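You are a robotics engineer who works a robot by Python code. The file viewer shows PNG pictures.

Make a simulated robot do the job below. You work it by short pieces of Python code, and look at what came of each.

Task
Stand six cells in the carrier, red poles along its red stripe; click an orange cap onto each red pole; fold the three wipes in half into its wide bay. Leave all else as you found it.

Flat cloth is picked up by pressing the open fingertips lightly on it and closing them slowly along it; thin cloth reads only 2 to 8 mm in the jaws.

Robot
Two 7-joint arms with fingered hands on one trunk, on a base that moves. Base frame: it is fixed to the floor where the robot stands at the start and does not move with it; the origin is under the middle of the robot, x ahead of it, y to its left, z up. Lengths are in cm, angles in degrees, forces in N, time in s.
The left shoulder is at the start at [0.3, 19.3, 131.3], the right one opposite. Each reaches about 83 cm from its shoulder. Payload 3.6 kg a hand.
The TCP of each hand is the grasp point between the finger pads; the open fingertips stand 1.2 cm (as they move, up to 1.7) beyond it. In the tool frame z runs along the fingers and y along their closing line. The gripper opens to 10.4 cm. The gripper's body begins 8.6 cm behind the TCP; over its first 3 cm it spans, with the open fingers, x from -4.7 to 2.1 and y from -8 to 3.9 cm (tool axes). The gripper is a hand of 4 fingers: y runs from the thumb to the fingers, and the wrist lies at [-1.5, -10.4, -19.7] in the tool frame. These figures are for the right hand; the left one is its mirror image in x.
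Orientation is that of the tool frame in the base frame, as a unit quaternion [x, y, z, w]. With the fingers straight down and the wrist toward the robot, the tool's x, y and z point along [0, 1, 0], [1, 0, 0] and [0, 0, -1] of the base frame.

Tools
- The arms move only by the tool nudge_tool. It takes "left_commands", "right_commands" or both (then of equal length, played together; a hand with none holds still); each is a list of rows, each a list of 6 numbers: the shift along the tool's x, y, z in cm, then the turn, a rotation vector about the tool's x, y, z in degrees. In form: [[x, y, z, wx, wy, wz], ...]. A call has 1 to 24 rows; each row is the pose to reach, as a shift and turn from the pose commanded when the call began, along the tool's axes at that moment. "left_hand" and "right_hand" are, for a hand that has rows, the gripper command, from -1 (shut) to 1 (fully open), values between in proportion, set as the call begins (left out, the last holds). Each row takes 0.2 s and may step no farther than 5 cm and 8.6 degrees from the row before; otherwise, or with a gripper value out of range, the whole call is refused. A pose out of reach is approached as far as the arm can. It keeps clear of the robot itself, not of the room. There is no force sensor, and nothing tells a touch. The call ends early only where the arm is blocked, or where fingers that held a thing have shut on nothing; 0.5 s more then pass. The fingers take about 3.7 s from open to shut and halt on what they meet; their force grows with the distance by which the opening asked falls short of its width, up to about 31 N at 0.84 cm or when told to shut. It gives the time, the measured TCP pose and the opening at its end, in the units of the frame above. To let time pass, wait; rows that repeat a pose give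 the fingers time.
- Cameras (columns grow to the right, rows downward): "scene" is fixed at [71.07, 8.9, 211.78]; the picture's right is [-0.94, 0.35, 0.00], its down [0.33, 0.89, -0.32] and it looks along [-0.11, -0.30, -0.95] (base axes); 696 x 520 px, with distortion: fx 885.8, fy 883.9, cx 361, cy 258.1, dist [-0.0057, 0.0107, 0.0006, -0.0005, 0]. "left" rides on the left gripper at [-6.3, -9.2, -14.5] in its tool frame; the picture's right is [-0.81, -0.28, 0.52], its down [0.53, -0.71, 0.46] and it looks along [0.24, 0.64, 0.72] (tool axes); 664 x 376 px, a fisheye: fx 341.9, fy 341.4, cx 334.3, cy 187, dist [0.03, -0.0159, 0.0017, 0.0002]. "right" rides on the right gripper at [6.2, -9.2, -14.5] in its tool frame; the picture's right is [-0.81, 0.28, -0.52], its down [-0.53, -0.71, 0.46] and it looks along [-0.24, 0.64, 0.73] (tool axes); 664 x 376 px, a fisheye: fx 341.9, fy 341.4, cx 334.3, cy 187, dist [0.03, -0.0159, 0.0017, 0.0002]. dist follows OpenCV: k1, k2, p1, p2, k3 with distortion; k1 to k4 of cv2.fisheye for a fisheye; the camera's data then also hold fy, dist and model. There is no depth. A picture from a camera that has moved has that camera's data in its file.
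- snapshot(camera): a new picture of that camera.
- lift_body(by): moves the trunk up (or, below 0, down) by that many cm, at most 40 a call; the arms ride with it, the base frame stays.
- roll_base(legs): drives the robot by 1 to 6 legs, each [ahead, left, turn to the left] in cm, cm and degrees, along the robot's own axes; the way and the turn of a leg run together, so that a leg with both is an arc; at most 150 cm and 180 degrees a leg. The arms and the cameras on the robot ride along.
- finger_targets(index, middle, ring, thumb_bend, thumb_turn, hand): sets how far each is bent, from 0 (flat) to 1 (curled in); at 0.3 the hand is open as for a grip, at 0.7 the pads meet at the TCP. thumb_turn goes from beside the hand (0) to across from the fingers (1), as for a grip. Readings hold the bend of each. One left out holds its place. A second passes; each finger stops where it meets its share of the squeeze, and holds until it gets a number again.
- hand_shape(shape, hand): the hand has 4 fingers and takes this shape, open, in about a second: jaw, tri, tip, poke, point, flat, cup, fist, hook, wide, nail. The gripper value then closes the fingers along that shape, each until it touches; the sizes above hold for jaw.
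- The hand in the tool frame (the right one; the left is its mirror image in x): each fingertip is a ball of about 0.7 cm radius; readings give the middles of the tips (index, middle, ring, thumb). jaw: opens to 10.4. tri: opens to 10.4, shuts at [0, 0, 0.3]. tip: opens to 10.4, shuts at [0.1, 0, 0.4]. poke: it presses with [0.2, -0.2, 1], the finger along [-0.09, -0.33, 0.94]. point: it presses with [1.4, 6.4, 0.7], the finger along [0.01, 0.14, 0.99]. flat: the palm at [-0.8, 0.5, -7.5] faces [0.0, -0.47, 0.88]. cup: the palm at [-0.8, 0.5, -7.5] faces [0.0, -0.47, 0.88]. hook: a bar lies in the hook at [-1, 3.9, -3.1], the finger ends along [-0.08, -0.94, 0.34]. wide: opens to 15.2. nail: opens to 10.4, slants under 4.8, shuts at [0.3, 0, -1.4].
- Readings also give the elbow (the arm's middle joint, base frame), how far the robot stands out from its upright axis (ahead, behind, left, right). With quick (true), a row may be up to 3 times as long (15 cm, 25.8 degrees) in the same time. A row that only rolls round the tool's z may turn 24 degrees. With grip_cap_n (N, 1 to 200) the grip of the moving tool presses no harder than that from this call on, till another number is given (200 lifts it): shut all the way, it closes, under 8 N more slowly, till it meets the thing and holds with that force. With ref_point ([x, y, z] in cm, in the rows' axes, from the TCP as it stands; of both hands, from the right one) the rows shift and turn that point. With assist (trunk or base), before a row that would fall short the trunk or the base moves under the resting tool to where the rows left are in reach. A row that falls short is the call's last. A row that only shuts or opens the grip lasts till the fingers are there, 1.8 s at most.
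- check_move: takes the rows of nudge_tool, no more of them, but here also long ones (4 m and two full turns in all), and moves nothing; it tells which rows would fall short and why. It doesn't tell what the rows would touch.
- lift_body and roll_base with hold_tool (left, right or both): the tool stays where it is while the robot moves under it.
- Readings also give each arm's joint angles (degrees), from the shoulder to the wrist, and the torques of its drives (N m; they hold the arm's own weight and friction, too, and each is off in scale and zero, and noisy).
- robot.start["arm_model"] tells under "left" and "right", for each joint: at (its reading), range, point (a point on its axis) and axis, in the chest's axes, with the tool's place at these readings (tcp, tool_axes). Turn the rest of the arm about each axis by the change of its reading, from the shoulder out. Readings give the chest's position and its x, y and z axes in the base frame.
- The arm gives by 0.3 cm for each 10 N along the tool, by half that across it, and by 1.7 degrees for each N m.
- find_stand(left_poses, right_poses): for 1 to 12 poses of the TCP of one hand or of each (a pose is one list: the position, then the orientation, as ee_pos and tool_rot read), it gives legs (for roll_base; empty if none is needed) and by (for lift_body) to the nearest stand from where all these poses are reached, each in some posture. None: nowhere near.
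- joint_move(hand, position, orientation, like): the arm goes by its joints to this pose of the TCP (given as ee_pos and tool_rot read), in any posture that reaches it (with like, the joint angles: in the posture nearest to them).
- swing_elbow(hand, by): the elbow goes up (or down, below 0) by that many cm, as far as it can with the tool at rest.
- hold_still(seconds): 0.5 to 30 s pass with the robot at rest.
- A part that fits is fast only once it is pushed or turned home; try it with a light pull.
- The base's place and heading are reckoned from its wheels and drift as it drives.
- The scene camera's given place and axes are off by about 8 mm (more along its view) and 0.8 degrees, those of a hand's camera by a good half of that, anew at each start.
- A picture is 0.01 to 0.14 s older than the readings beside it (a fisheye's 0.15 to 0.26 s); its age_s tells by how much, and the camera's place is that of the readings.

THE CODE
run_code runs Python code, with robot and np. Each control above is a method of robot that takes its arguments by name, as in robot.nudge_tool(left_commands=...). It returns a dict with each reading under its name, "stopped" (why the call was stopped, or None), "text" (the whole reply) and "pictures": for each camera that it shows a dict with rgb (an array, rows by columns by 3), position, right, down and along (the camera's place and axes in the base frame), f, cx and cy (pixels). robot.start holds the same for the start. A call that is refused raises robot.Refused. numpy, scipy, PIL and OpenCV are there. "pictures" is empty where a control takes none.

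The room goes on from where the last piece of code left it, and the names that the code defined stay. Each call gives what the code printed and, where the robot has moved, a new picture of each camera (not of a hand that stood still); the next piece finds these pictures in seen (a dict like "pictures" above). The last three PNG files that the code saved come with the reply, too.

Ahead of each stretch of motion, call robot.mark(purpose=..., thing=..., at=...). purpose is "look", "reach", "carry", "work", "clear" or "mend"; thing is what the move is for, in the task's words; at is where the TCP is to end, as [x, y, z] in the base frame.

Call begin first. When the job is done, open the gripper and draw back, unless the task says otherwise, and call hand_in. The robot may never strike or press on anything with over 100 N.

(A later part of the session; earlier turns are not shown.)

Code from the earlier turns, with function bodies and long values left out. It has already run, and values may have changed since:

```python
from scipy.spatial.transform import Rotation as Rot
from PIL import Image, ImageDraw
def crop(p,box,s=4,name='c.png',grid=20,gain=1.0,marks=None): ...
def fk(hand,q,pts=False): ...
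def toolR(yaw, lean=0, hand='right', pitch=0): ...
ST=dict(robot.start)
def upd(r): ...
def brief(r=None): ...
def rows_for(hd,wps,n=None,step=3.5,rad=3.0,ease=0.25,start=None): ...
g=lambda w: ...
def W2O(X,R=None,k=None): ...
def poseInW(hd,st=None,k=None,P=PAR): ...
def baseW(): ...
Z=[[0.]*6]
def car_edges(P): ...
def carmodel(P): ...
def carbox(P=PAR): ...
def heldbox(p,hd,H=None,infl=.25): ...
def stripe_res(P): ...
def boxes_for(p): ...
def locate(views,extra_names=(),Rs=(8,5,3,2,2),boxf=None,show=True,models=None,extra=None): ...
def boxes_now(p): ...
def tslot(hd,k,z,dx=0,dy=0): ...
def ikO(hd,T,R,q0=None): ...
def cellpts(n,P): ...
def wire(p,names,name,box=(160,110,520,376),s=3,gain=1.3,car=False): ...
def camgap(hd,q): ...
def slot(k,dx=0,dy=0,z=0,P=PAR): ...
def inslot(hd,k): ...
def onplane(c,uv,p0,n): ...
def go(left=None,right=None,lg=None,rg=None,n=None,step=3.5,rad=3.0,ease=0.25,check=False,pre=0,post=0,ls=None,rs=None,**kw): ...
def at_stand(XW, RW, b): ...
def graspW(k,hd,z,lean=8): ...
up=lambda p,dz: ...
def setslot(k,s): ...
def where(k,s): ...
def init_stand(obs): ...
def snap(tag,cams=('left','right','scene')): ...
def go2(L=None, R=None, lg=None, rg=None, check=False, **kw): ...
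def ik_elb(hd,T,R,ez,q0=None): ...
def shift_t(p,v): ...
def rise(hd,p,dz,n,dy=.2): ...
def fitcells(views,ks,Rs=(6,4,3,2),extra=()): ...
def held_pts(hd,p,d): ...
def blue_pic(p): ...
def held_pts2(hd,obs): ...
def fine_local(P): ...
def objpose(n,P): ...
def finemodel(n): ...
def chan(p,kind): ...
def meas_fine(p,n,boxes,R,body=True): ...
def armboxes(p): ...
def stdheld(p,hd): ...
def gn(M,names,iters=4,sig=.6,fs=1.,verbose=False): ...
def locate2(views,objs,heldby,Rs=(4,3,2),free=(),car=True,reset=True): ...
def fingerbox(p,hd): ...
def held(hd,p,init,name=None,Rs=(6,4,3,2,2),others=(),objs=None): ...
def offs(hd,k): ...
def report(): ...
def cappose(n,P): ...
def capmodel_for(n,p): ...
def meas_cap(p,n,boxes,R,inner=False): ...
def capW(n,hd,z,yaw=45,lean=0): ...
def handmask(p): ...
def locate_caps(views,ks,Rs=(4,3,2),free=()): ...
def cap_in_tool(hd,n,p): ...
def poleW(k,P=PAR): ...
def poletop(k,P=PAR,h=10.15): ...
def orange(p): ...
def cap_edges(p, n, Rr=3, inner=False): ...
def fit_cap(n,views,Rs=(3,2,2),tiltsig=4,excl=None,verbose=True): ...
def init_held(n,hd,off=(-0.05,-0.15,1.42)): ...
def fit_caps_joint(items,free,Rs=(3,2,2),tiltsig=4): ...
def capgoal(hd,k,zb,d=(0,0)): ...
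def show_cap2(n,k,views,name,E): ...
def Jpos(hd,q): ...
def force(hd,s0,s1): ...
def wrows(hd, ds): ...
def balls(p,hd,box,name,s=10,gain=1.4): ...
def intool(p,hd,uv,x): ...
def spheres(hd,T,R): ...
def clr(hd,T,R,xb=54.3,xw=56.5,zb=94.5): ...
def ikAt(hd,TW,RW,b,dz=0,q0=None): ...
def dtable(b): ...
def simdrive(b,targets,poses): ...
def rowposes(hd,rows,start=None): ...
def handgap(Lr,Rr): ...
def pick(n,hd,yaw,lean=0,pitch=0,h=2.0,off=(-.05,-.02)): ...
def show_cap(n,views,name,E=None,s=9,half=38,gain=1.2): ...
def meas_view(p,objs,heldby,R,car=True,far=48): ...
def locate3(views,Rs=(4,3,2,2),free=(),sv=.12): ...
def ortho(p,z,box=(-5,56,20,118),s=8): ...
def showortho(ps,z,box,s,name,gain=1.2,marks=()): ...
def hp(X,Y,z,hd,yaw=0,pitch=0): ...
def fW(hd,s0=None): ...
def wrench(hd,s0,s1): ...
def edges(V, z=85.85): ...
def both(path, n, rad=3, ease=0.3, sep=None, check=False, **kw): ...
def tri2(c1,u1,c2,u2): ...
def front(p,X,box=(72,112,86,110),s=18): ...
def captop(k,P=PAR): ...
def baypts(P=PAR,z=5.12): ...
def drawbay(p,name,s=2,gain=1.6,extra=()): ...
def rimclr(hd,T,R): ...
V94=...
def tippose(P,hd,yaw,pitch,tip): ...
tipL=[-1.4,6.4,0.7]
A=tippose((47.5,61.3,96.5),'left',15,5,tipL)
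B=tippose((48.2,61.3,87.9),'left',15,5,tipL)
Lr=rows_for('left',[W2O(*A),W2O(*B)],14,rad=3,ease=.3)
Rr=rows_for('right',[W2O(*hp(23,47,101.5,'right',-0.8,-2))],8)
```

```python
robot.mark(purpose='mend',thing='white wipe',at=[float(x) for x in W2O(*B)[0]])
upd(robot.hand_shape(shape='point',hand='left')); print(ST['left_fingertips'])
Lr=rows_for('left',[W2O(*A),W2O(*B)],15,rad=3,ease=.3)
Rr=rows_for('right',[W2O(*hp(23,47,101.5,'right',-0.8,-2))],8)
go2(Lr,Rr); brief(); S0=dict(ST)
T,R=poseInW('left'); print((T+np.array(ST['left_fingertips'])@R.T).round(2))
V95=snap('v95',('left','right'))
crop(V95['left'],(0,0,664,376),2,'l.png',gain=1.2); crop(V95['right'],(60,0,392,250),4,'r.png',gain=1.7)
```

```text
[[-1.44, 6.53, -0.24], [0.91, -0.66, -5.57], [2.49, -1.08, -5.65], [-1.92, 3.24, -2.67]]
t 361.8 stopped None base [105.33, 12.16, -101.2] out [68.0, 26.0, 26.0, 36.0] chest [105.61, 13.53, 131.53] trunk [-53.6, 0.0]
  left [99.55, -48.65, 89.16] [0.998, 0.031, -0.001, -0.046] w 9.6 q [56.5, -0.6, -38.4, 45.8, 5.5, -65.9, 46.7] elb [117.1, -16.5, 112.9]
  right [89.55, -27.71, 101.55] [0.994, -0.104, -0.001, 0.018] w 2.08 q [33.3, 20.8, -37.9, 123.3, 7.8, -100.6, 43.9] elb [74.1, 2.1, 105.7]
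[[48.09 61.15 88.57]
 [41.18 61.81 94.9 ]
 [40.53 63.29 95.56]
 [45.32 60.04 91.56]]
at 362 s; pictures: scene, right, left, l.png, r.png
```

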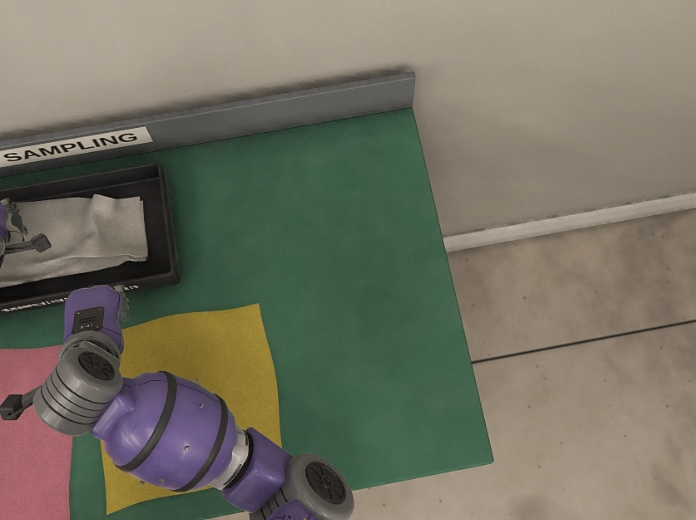

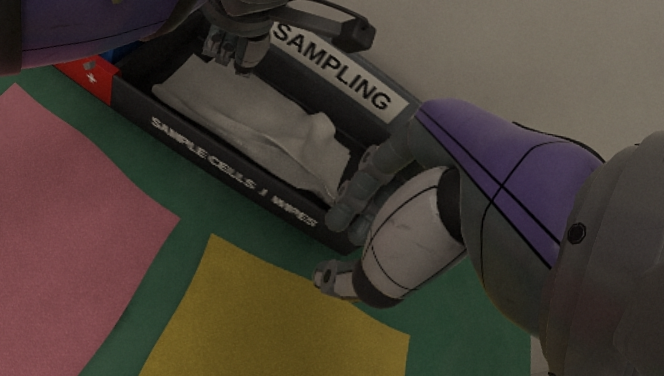

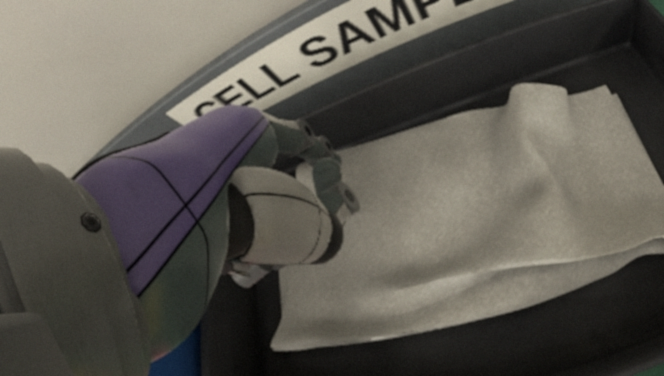

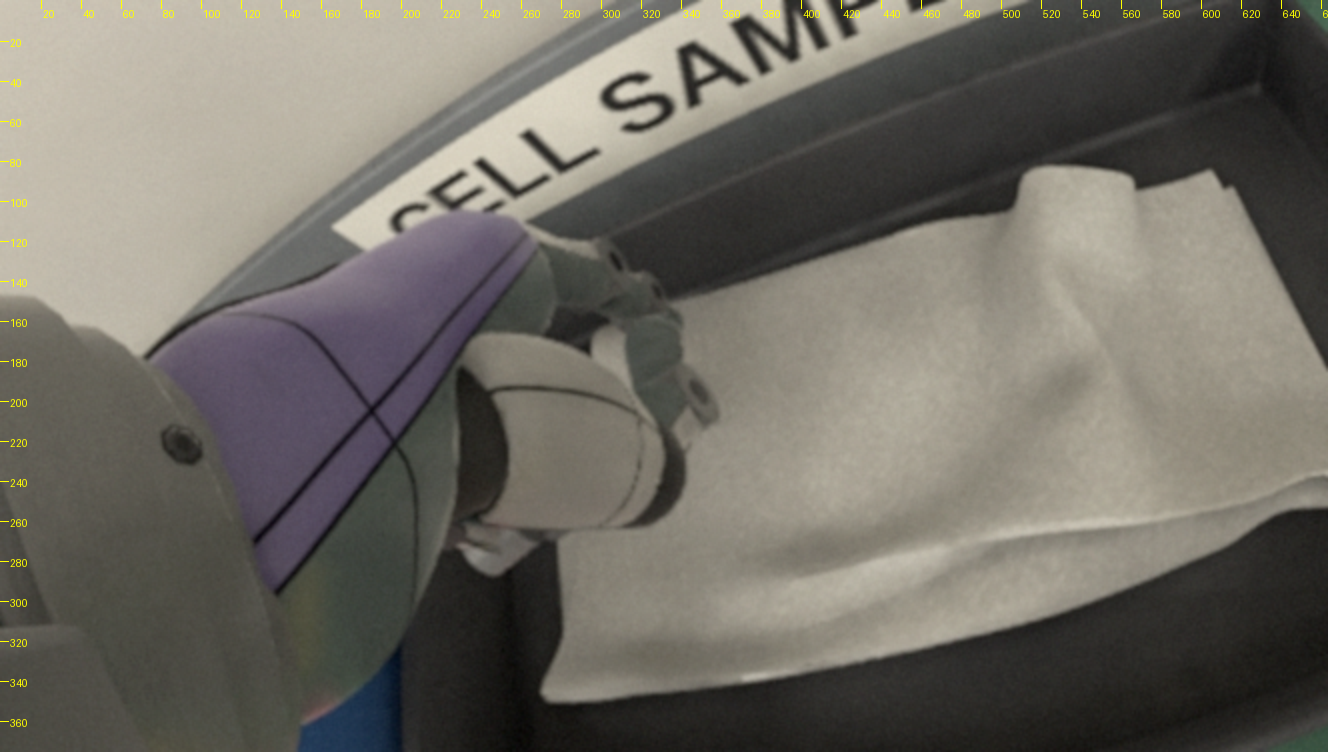

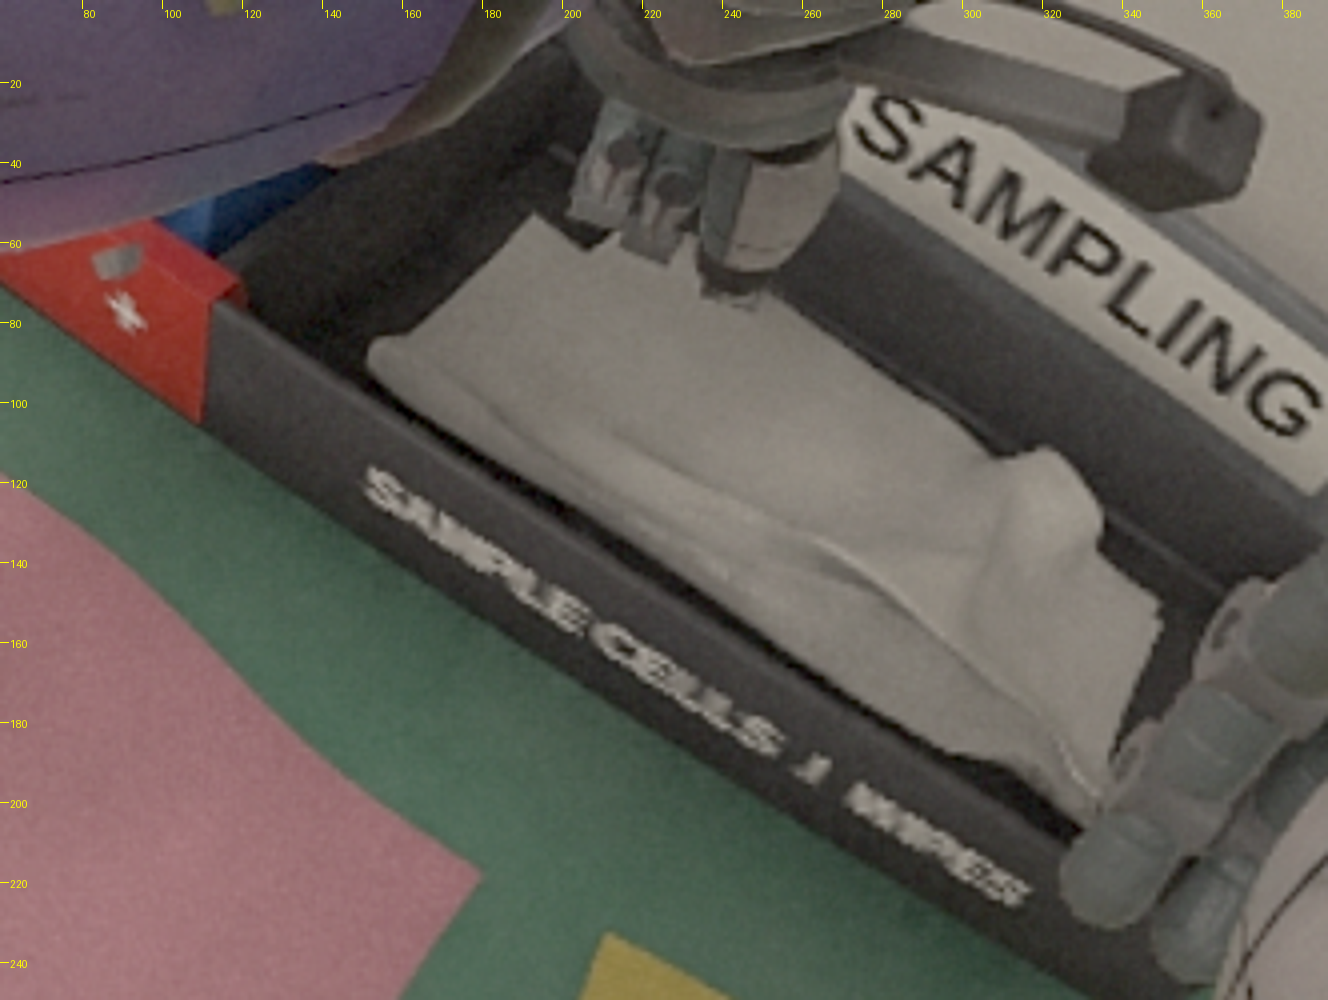

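```python
robot.mark(purpose='mend',thing='white wipe',at=[float(x) for x in W2O(B[0]-[0,0,1.05],B[1])[0]])
go2(wrows('left',[(0,0,-.35),(0,0,-.7),(0,0,-.95),(0,0,-1.05)]))
T,R=poseInW('left'); print(T.round(2),(T+np.array(ST['left_fingertips'])@R.T).round(2)[0],fW('left'),ST['left_fingertips'][0])
V96=snap('v96',('left',)); crop(V96['left'],(260,80,460,230),6,'l.png',gain=1.2)
```

```text
[41.62 60.93 88.05] [48.1  61.17 87.45] [-0.5  0.6  1.3] [-1.41, 6.36, 0.0]
at 363 s; pictures: scene, left, l.png
```

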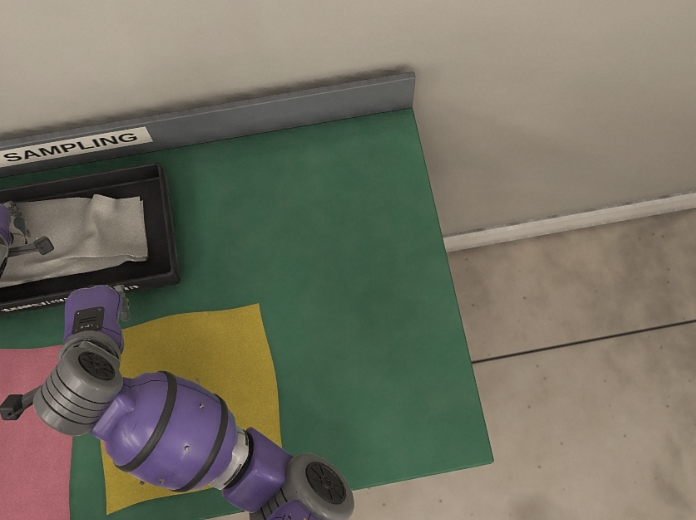

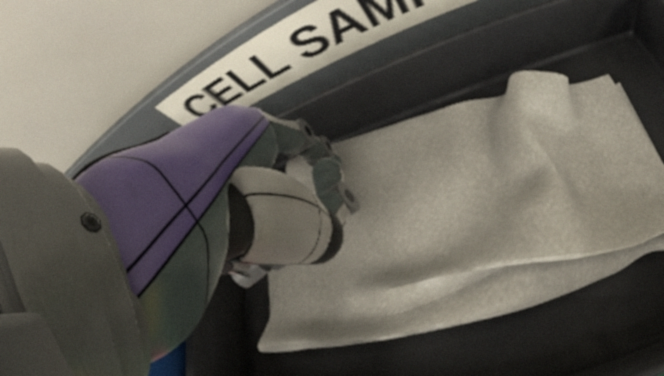

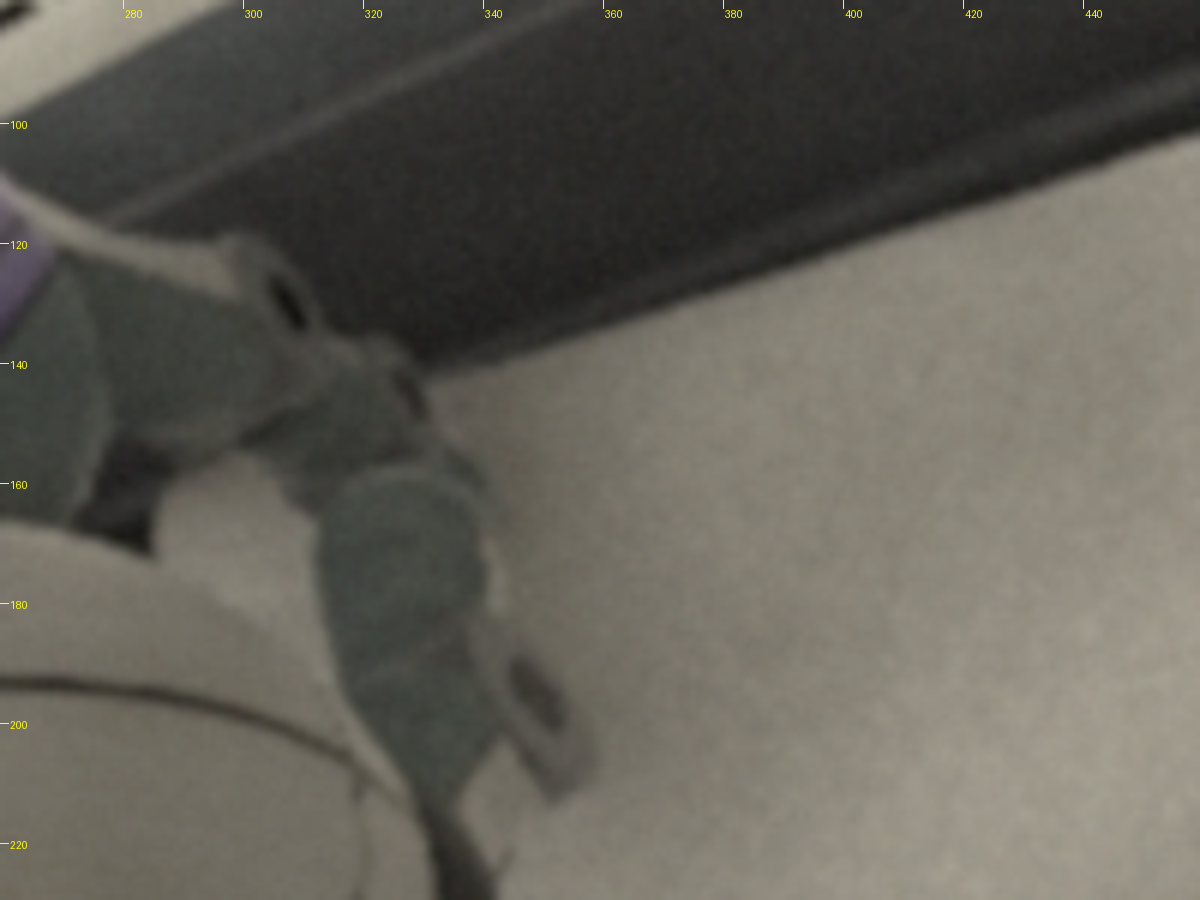

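```python
go2(wrows('left',[(0,0,-.2),(0,0,-.3)]))
T,R=poseInW('left'); print(T.round(2),(T+np.array(ST['left_fingertips'])@R.T).round(2)[0],fW('left'),ST['left_fingertips'][0])
```

```text
[41.63 60.95 87.83] [48.11 61.2  87.24] [-0.7 -0.3 -0.5] [-1.41, 6.36, 0.0]
at 364 s; pictures: scene
```

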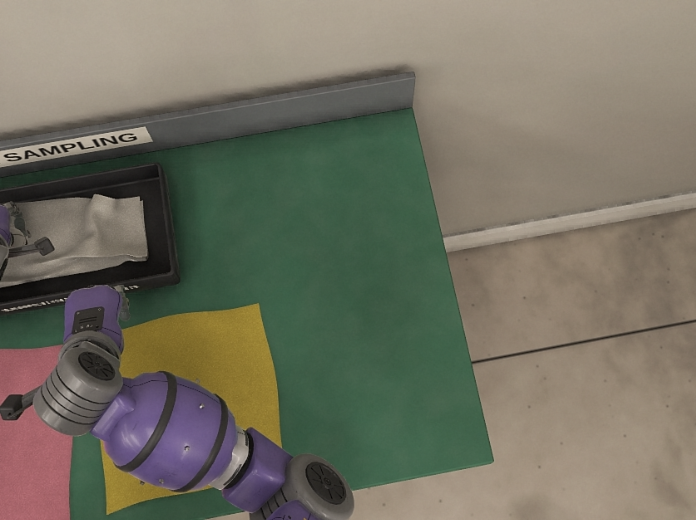

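```python
go2(wrows('left',[(0,0,-.2),(0,0,-.3)]))
T,R=poseInW('left'); print(T.round(2),(T+np.array(ST['left_fingertips'])@R.T).round(2)[0],fW('left'),ST['left_fingertips'][0])
```

```text
[41.74 60.92 87.72] [48.06 61.17 87.2 ] [ 0.6 -0.3 -4.2] [-1.37, 6.2, 0.0]
at 364 s; pictures: scene
```

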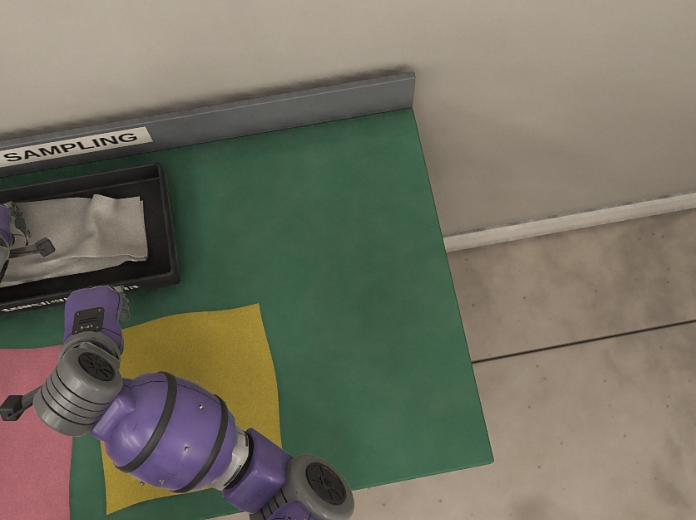

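```python
robot.mark(purpose='mend',thing='white wipe',at=[float(x) for x in W2O(T+[-1.3,2.7,0],R)[0]])
go2(wrows('left',[np.array([-1.3,2.7,0])*k/9 for k in range(1,10)]))
T,R=poseInW('left'); print(T.round(2),(T+np.array(ST['left_fingertips'])@R.T).round(2)[0],fW('left'),ST['left_fingertips'][0])
V97=snap('v97')
showortho([V97['left'],V97['right']],87.0,(30,54,36,74),18,'o.png',gain=1.3)
crop(V97['scene'],(0,130,260,390),4,'s.png')
```

```text
[40.5  63.49 87.75] [46.92 63.73 87.2 ] [-3.   2.8 -3.8] [-1.37, 6.3, 0.05]
at 366 s; pictures: scene, left, o.png, s.png
```

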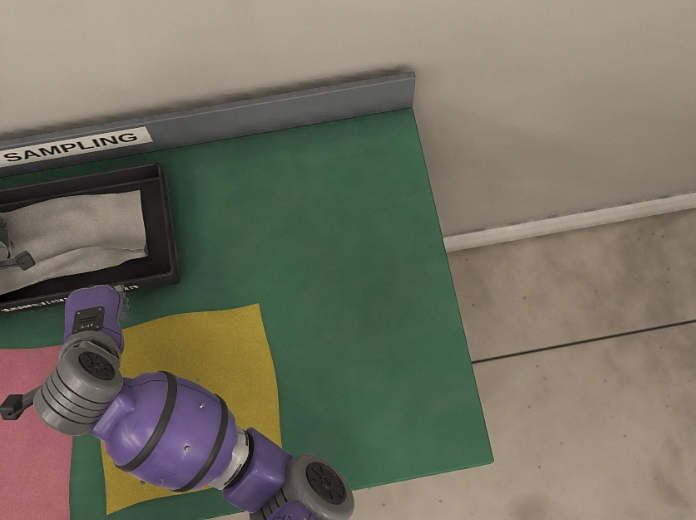

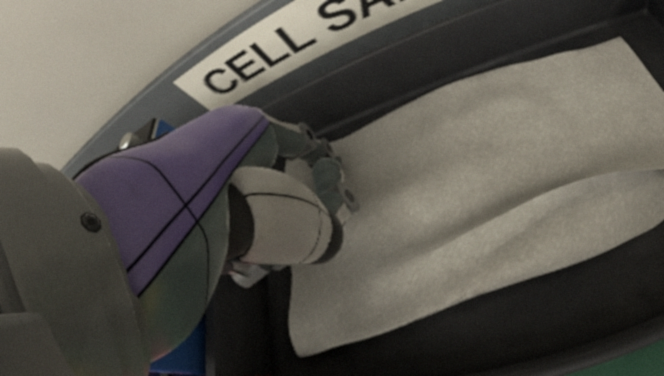

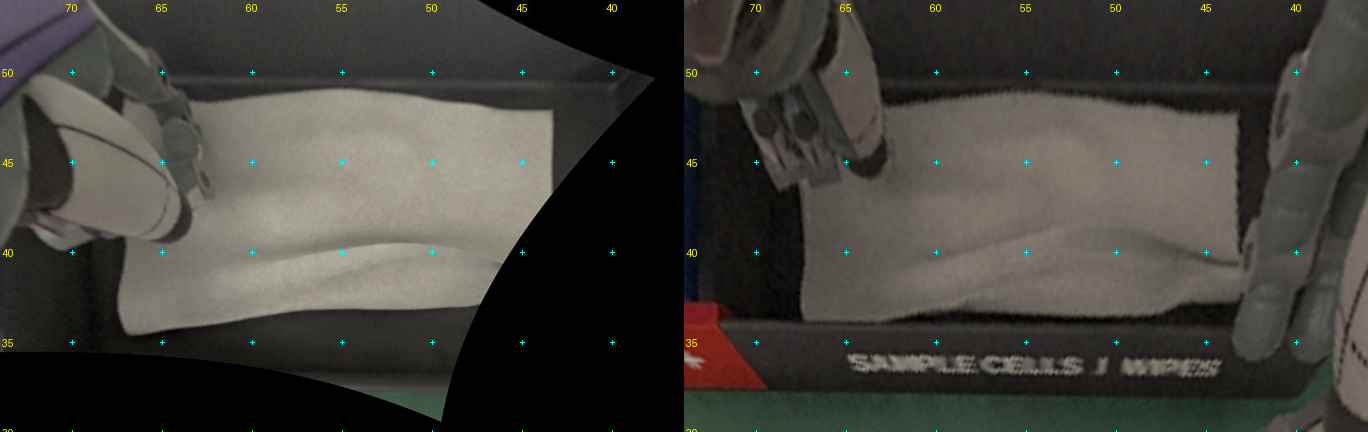

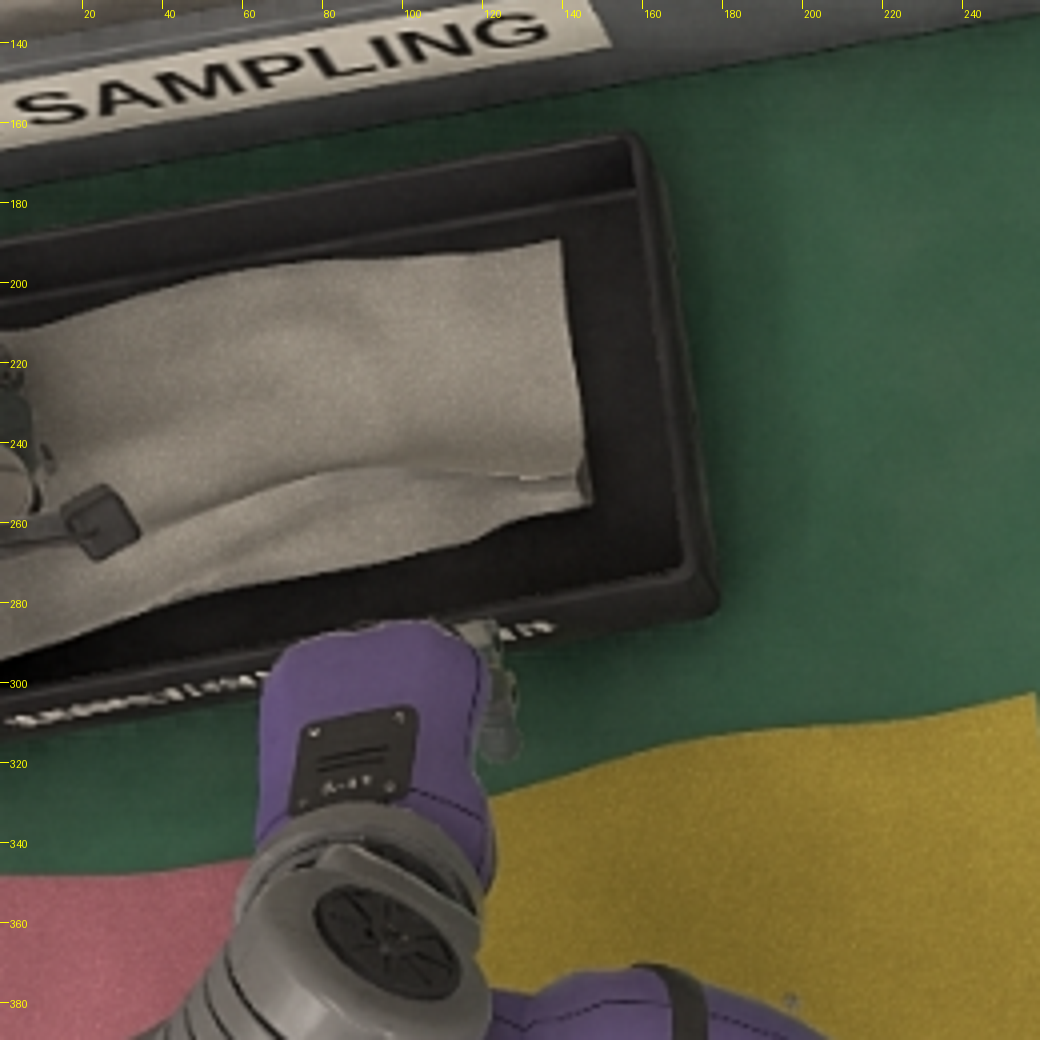

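```python
print(poseInW('left')[0],poseInW('right')[0])
A=(T+[0,-.3,6],R); B_=hp(34,64,100,'left',6,2); C=hp(24,72,102,'left',0,2); D=hp(15.5,78.9,99,'left',-2,2)
Lr=rows_for('left',[W2O(*x) for x in(A,B_,C,D)],20,rad=3,ease=.3)
Rr=Z*8+rows_for('right',[W2O(*hp(14.5,60.3,99,'right',-2,2))],12,ease=.4)
print(handgap(Lr,Rr))
def cellclr(hd,rows):
    o=[]
    for p in rowposes(hd,rows):
        b=baseW(); 
        o.append(p)
    return o
go2(Lr,Rr,check=True)
```

```text
[40.5  63.49 87.75] [ 23.01  47.   101.55]
[7.2 7.1 7.1 7.3 6.8 6.  5.8 6.5 7.1 6.  5.2 4.5 3.9 3.3 2.7 2.1 1.7 1.4 1.3 1.2]
20 rows: every row is in reach
at 366 s; pictures: scene
```

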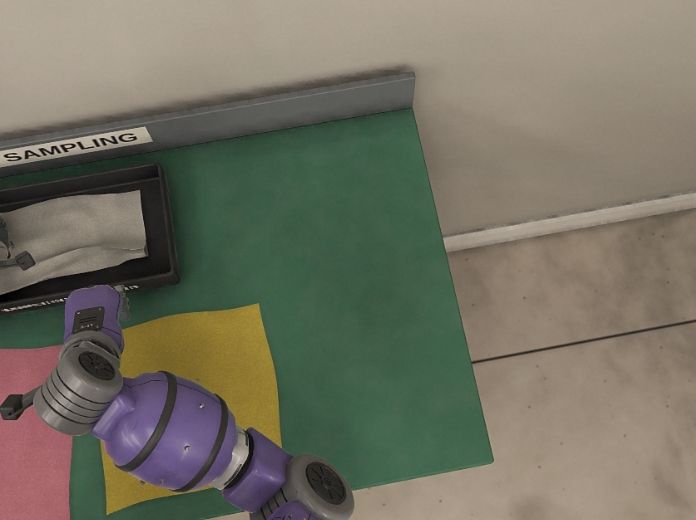

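```python
robot.mark(purpose='reach',thing='pink wipe',at=[float(x) for x in W2O(*D)[0]])
go2(Lr,Rr,rg=g(4.4)); upd(robot.hand_shape(shape='jaw',hand='left')); brief()
V98=snap('v98')
showortho([V98['left'],V98['right'],V98['scene']],85.85,(-2,52,50,88),12,'o.png',gain=1.3)
print(poseInW('left')[0],poseInW('right')[0])
```

```text
t 371.7 stopped None base [105.33, 12.16, -101.2] out [42.0, 26.0, 50.0, 26.0] chest [105.62, 13.57, 131.56] trunk [-53.6, 0.0]
  left [122.19, -26.33, 99.0] [0.993, -0.111, 0.001, -0.024] w 9.6 q [6.0, 49.2, -10.7, 135.6, 31.3, -84.1, 37.6] elb [146.5, 0.9, 110.5]
  right [104.22, -21.95, 98.99] [0.993, -0.117, 0.002, -0.016] w 4.36 q [31.1, 2.9, -56.8, 119.4, -8.7, -112.0, 55.3] elb [84.4, 1.0, 103.5]
[15.32 78.78 99.  ] [14.51 60.3  98.99]
at 372 s; pictures: scene, right, left, o.png
```

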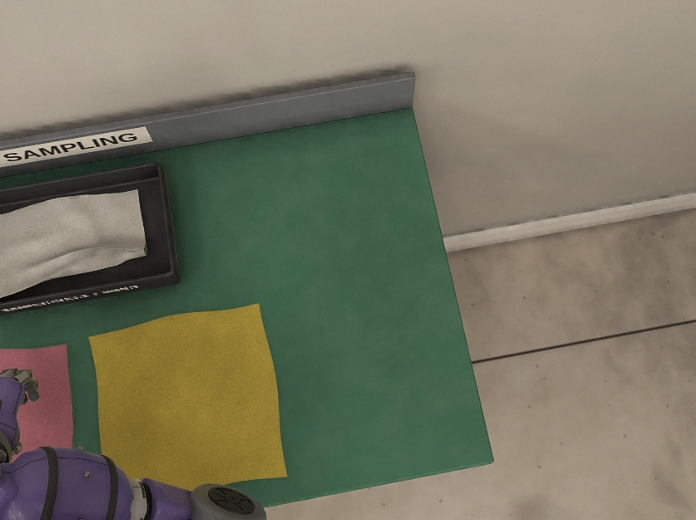

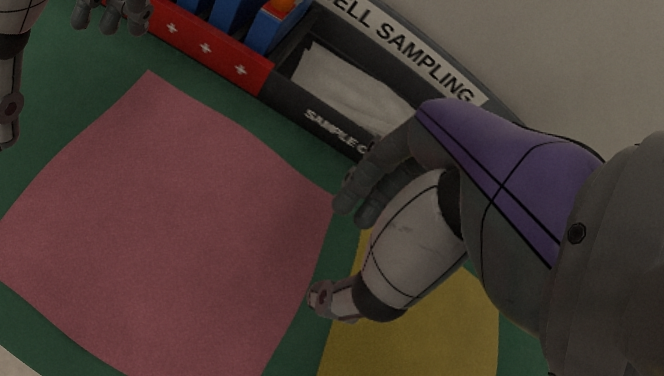

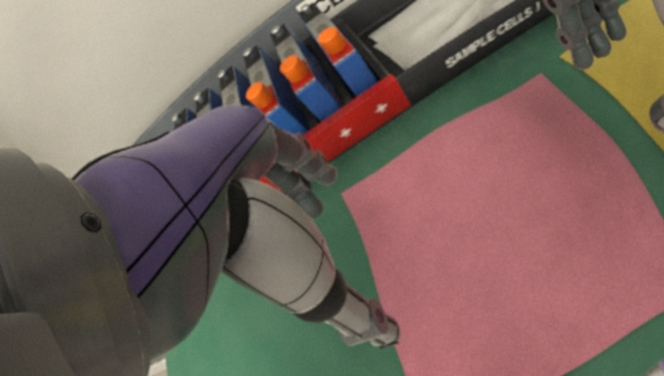

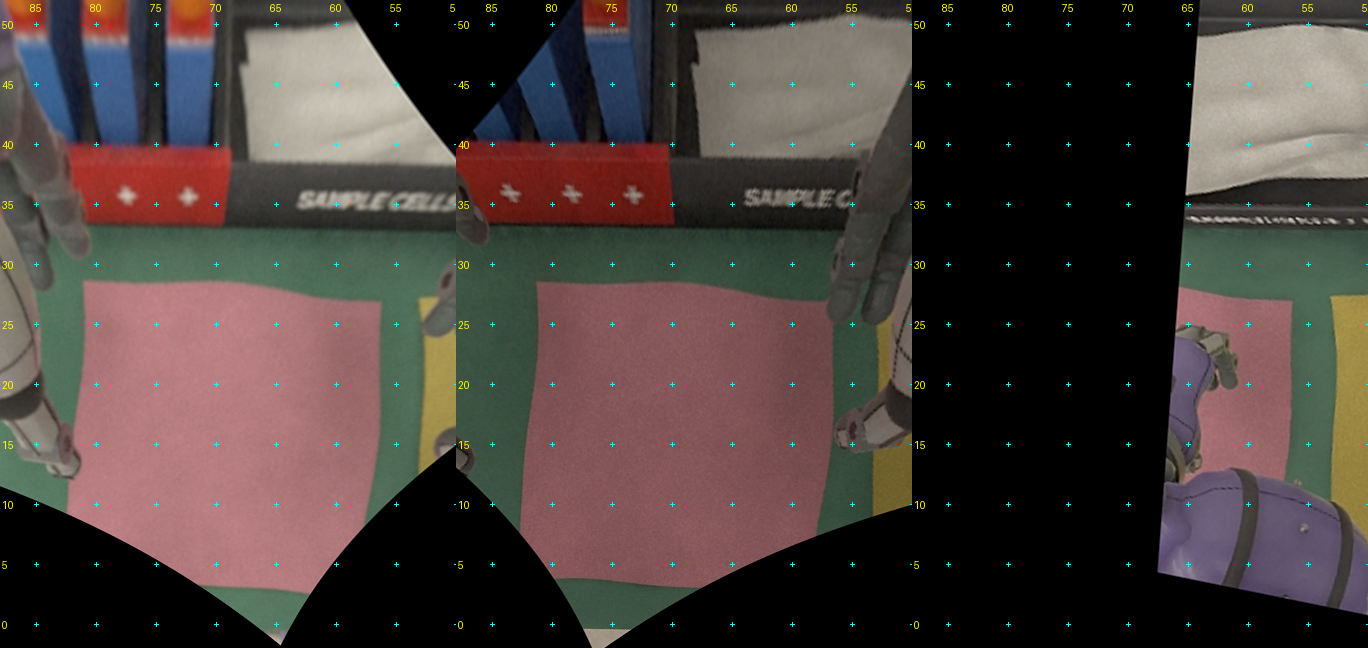

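```python
EY=[58,60,62.5,65,70,75,77,79,80]; print(edges(V98))
PL_=hp(16.35,78.9,88.3,'left',-3.6,0); PR_=hp(14.7,59.5,88.3,'right',-3.6,0)
Lr=rows_for('left',[W2O(*PL_)],12,ease=.4); Rr=rows_for('right',[W2O(*PR_)],12,ease=.4)
if go2(Lr,Rr,check=True):
    robot.mark(purpose='reach',thing='pink wipe',at=[float(x) for x in W2O(*PR_)[0]])
    go2(Lr,Rr,lg=g(4.4)); brief(); S0=dict(ST)
    for hd in('left','right'):
        T,R=poseInW(hd); print(hd,T.round(2),(T+np.array(ST[hd+'_fingertips'])@R.T).round(2).tolist())
```

```text
{('far', 58): 27.14, ('far', 60): 27.21, ('far', 62.5): 27.57, ('far', 65): 28.13, ('far', 70): 28.78, ('far', 75): 28.59, ('far', 77): 28.59, ('far', 79): 28.71, ('far', 80): 28.78, ('near', 62.5): 2.44, ('near', 65): 2.8, ('near', 70): 3.03, ('near', 75): 3.53, ('near', 77): 3.71, ('near', 79): 3.71}
12 rows: every row is in reach
t 374.9 stopped None base [105.33, 12.16, -101.2] out [42.0, 26.0, 48.0, 28.0] chest [105.61, 13.53, 131.53] trunk [-53.6, 0.0]
  left [122.13, -27.41, 88.34] [0.992, -0.13, -0.001, 0.0] w 4.4 q [-1.8, 43.8, -16.5, 121.2, 19.1, -62.3, 32.6] elb [144.9, 4.51, 108.0]
  right [103.37, -21.92, 88.3] [0.992, -0.126, -0.002, -0.005] w 4.36 q [23.6, 8.8, -60.8, 108.2, -14.0, -92.9, 62.7] elb [82.1, 5.5, 101.8]
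left [16.39 78.93 88.34] [[19.18, 78.1, 87.91], [19.29, 79.99, 87.97], [19.6, 81.42, 88.39], [13.39, 79.1, 88.03]]
right [14.65 59.46 88.3 ] [[17.61, 59.87, 87.85], [17.45, 58.24, 87.97], [17.38, 56.57, 88.32], [11.65, 59.58, 88.07]]
at 375 s; pictures: scene, right, left
```

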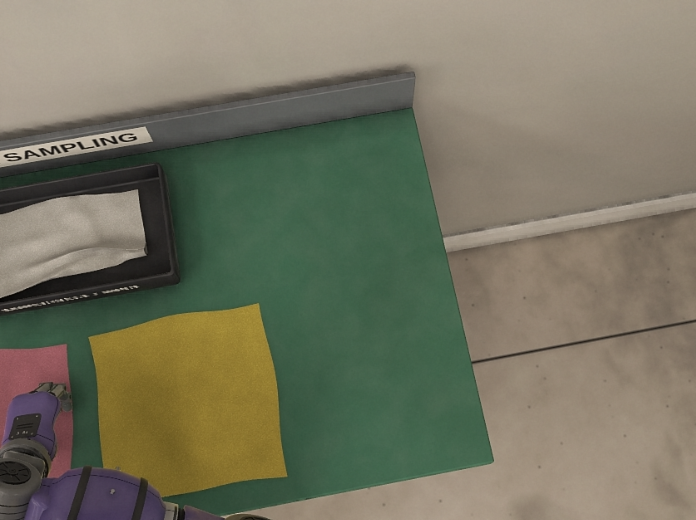

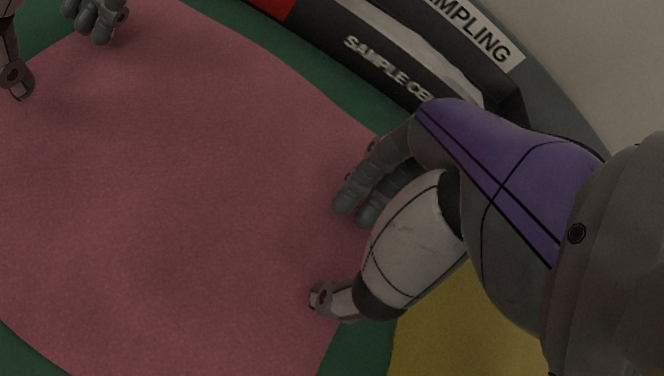

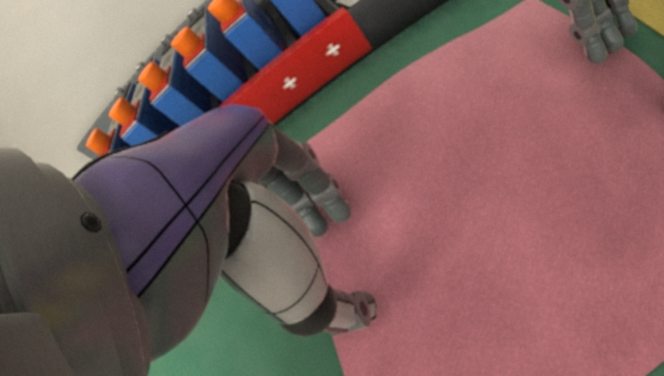

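```python
go2(wrows('left',[(0,0,-.4),(0,0,-.8),(0,0,-1.1),(0,0,-1.25)]),wrows('right',[(0,0,-.4),(0,0,-.8),(0,0,-1.05),(0,0,-1.2)]))
def tipsW():
    for hd in('left','right'):
        T,R=poseInW(hd); print(hd,T.round(2),'w',ST[hd+'_width'],'F',fW(hd),(T+np.array(ST[hd+'_fingertips'])@R.T).round(2).tolist())
tipsW()
```

```text
left [16.41 78.94 87.21] w 4.4 F [ 0.4 -0.6 -2.9] [[19.2, 78.1, 86.79], [19.31, 79.99, 86.84], [19.62, 81.42, 87.26], [13.41, 79.1, 86.89]]
right [14.69 59.46 87.26] w 4.36 F [ 1.1  2.1 -6.4] [[17.65, 59.87, 86.82], [17.49, 58.24, 86.94], [17.42, 56.57, 87.29], [11.69, 59.58, 87.02]]
at 376 s; pictures: scene, right, left
```

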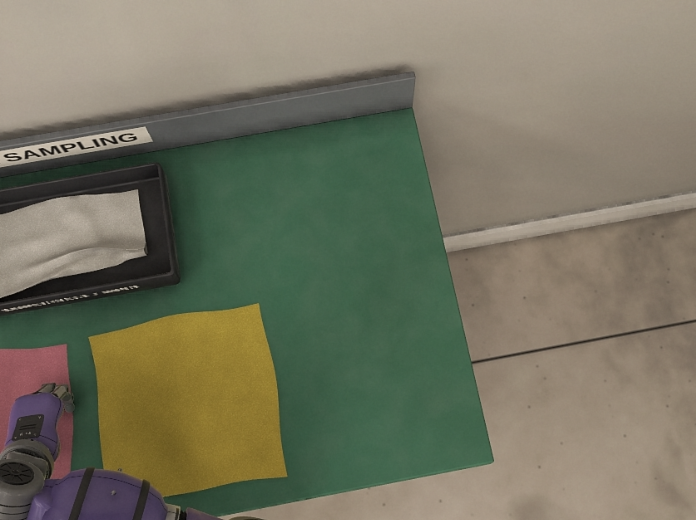

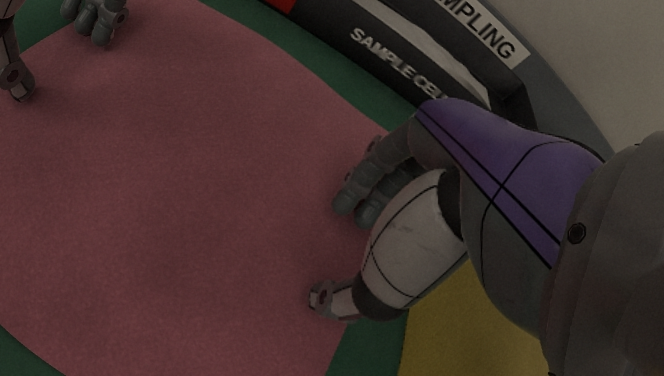

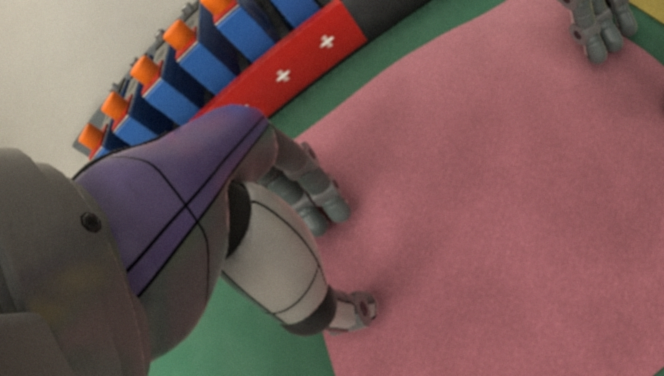

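```python
for hd in('left','right'):
    print(hd,force(hd,S0,ST)); print(np.round(np.array(ST[hd+'_joint torques'] if hd+'_joint torques' in ST else 0)-np.array(S0[hd+'_joint torques'] if hd+'_joint torques' in S0 else 0),2))
    R0=Rot.from_quat(S0[hd+'_tool_rot']); R1=Rot.from_quat(ST[hd+'_tool_rot']); print('turn',np.degrees((R0.inv()*R1).as_rotvec()).round(2))
print(list(ST))
V99=snap('v99',('left','right'))
a=np.array(crop(V99['right'],(0,0,150,120),4,'r.png',gain=2.0)); b=np.array(crop(V99['left'],(514,0,664,120),4,'l.png',gain=1.0))
a2=np.array(crop(V99['right'],(280,170,430,340),4,'r.png',gain=2.0)); b2=np.array(crop(V99['left'],(260,170,410,340),4,'l.png',gain=1.0))
Image.fromarray(np.vstack([np.hstack([a,b]),np.hstack([b2,a2])])).save('l.png')
```

```text
left (array([ 0.7, -0.6, -2.8]), array([-0.75, -0.29, -0.88, -0.7 ,  0.22, -0.15,  0.03]))
[-0.75 -0.29 -0.88 -0.7   0.22 -0.15  0.03]
turn [-0.11  0.01  0.  ]
right (array([ 1.8,  2.1, -6.2]), array([-1.5 ,  0.27, -1.04, -1.91,  0.38, -0.25,  0.02]))
[-1.5   0.27 -1.04 -1.91  0.38 -0.25  0.02]
turn [-0.23  0.03  0.  ]
['stopped', 'text', 't', 'left_ee_pos', 'left_tool_rot', 'left_width', 'left_shape', 'left_bend', 'left_fingertips', 'left_joint angles', 'left_joint torques', 'left_elbow', 'right_ee_pos', 'right_tool_rot', 'right_width', 'right_shape', 'right_bend', 'right_fingertips', 'right_joint angles', 'right_joint torques', 'right_elbow', 'trunk travel left (down, up)', 'robot x, y, heading', 'stands out', 'chest position', 'chest axes', 'pictures', 'arm_model', 'stopped in leg 1', "left joints allow a turn about the tool's z of", "right joints allow a turn about the tool's z of", 'cut short', 'stopped in row 6 (left hand)', 'stopped in row 9 (left hand)']
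at 376 s; pictures: r.png, l.png
```

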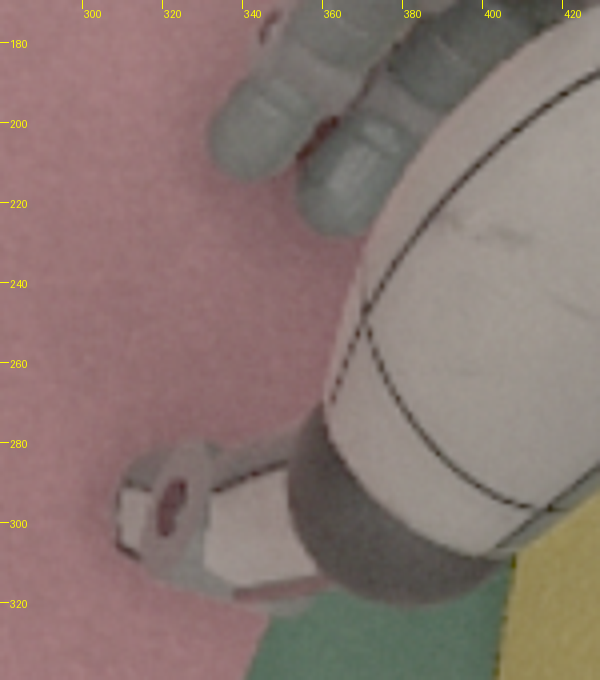

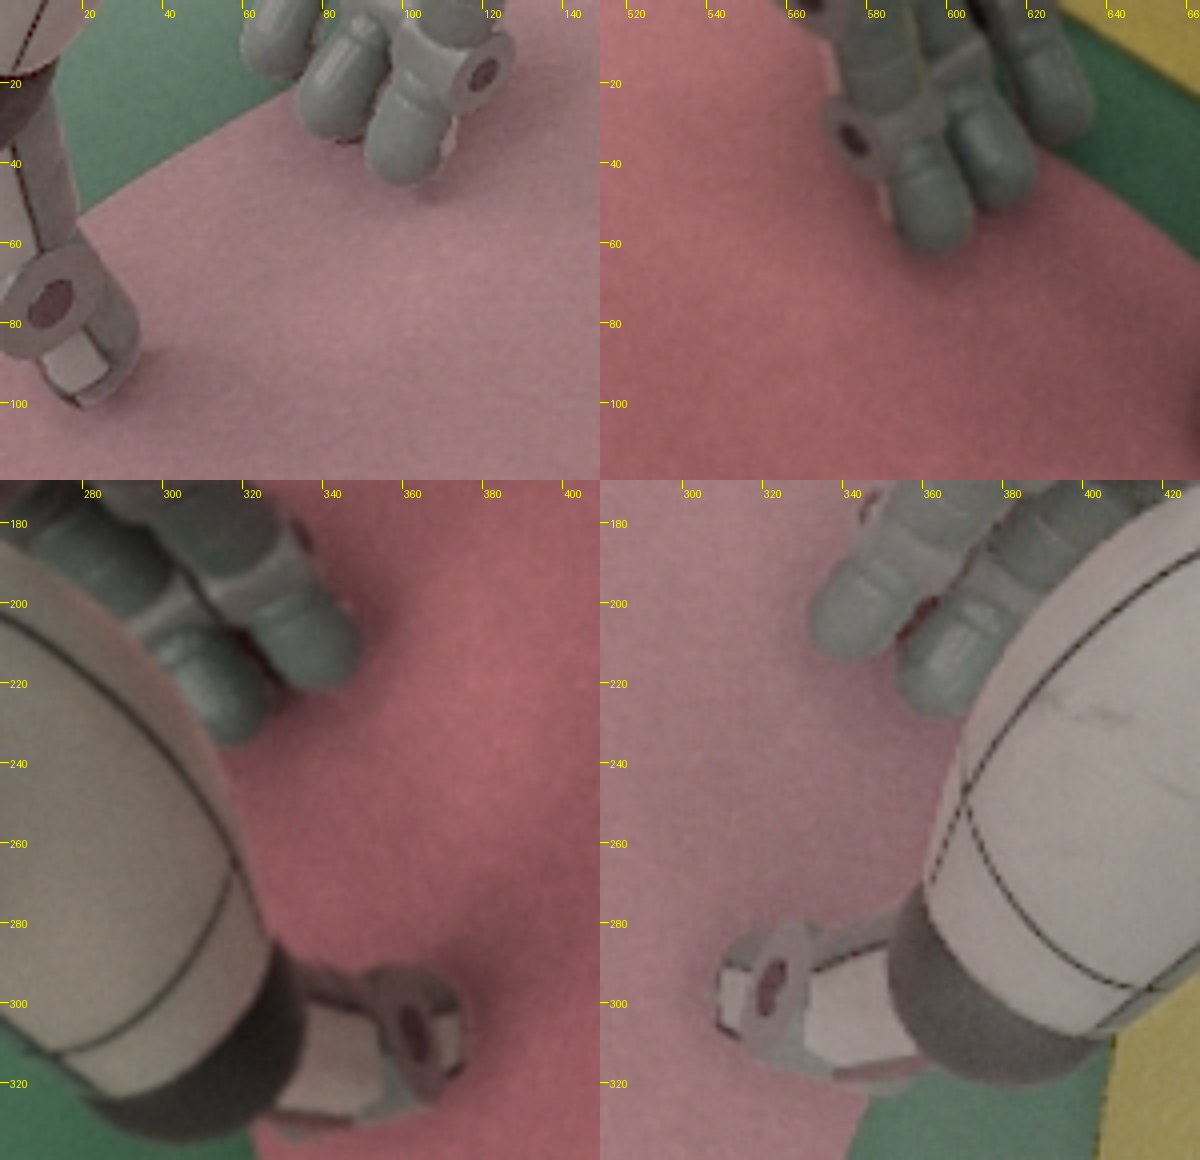

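```python
def Jpt(hd,q,p):
    q=np.array(q,float); f=lambda q_:(lambda o:o[0]+o[1]@np.array(p,float))(fk(hd,q_)); T0=f(q)
    return np.array([(f(q+np.eye(7)[j]*.01)-T0)/np.radians(.01)/100 for j in range(7)]).T
print(fk('right',ST['right_joint angles']))
def contactfit(hd,s0):
    dt=np.array(ST[hd+'_joint torques'])-np.array(s0[hd+'_joint torques']); w=np.array([1,1,1,1,4,4,4.])
    for y in(-6,-3,-1.5,0,1.5,3):
        J=Jpt(hd,ST[hd+'_joint angles'],(0,y,1)); F,res=np.linalg.lstsq(J.T*w[:,None],dt*w,rcond=None)[:2]; a=J[2]*w; fz=a@(dt*w)/(a@a)
        print(hd,y,F.round(1),np.sqrt(res).round(2),'| only z',round(fz,1),round(np.linalg.norm(dt*w-fz*a),2),(fz*J[2]).round(2))
contactfit('left',S0); contactfit('right',S0)
```

```text
(array([ 40.31,   4.63, -39.77]), array([[ 0.06,  0.99,  0.11],
       [ 1.  , -0.06, -0.  ],
       [ 0.  ,  0.11, -0.99]]))
left -6 [-0.3 -0.6 -2.5] [0.33] | only z -2.8 0.78 [-0.94 -0.15 -0.65 -0.76  0.05 -0.17 -0.03]
left -3 [ 0.1 -0.6 -2.6] [0.27] | only z -2.4 0.73 [-0.89 -0.12 -0.61 -0.71  0.08 -0.21 -0.02]
left -1.5 [ 0.3 -0.7 -2.6] [0.25] | only z -2.2 0.73 [-0.86 -0.11 -0.59 -0.68  0.09 -0.23 -0.02]
left 0 [ 0.5 -0.7 -2.7] [0.23] | only z -2.1 0.73 [-0.83 -0.1  -0.57 -0.66  0.1  -0.24 -0.02]
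left 1.5 [ 0.6 -0.7 -2.7] [0.21] | only z -1.9 0.74 [-0.81 -0.09 -0.55 -0.64  0.11 -0.24 -0.02]
left 3 [ 0.8 -0.7 -2.7] [0.21] | only z -1.8 0.75 [-0.78 -0.08 -0.54 -0.61  0.11 -0.25 -0.02]
right -6 [-0.5  0.4 -4.9] [0.93] | only z -5.2 1.14 [-1.68  1.15 -0.74 -1.53  0.29 -0.21 -0.05]
right -3 [ 0.1  0.4 -4.8] [0.92] | only z -4.6 1.01 [-1.62  1.01 -0.68 -1.41  0.37 -0.25 -0.05]
right -1.5 [ 0.3  0.4 -4.7] [0.94] | only z -4.3 1.01 [-1.58  0.94 -0.64 -1.35  0.41 -0.26 -0.04]
right 0 [ 0.5  0.4 -4.6] [0.97] | only z -4.0 1.03 [-1.53  0.88 -0.61 -1.28  0.43 -0.27 -0.04]
right 1.5 [ 0.7  0.3 -4.4] [1.] | only z -3.7 1.07 [-1.49  0.81 -0.57 -1.22  0.45 -0.28 -0.04]
right 3 [ 0.8  0.3 -4.2] [1.05] | only z -3.5 1.11 [-1.44  0.76 -0.54 -1.17  0.47 -0.28 -0.04]
at 376 s; pictures: none, as the robot has not moved
```

```python
EY=[58,60,62.5,65,70,75,77,79,80]; E0=edges(V99); print(E0)
robot.mark(purpose='reach',thing='pink wipe',at=[float(x) for x in ST['right_ee_pos']])
go2(Z*4,Z*4,lg=g(3.0),rg=g(3.0),grip_cap_n=7); tipsW()
V100=snap('v100'); E1=edges(V100); print({k:round(E1[k]-E0[k],2) for k in E1 if k in E0})
showortho([V100['left'],V100['right'],V100['scene']],85.85,(-2,34,52,86),13,'o.png',gain=1.3)
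```

```text
{('far', 58): 27.09, ('far', 60): 27.11, ('far', 62.5): 27.43, ('far', 65): 28.03, ('far', 70): 28.66, ('far', 75): 28.47, ('far', 77): 28.44, ('far', 79): 28.54, ('far', 80): 30.63, ('near', 70): 3.16}
STOPPED stopped in row 3 (left hand): the held thing left the tool; the commanded pose is now the measured one
left [16.4  78.92 87.24] w 3.16 F [ 2.5 -1.1 -3.9] [[18.67, 78.17, 86.87], [18.61, 79.91, 86.86], [18.88, 81.52, 87.17], [14.11, 79.05, 86.92]]
right [14.83 59.47 87.32] w 2.88 F [-0.9  0.5 -1.6] [[17.06, 59.95, 86.93], [16.84, 58.29, 86.96], [16.99, 56.57, 87.33], [12.45, 59.6, 87.02]]
{('far', 58): -0.63, ('far', 60): -0.56, ('far', 62.5): -0.46, ('far', 65): -0.46, ('far', 70): -0.36, ('far', 75): -0.29, ('far', 77): -0.19, ('far', 79): -0.14, ('far', 80): -0.25, ('near', 70): 0.5}
at 378 s; pictures: scene, right, left, o.png
```

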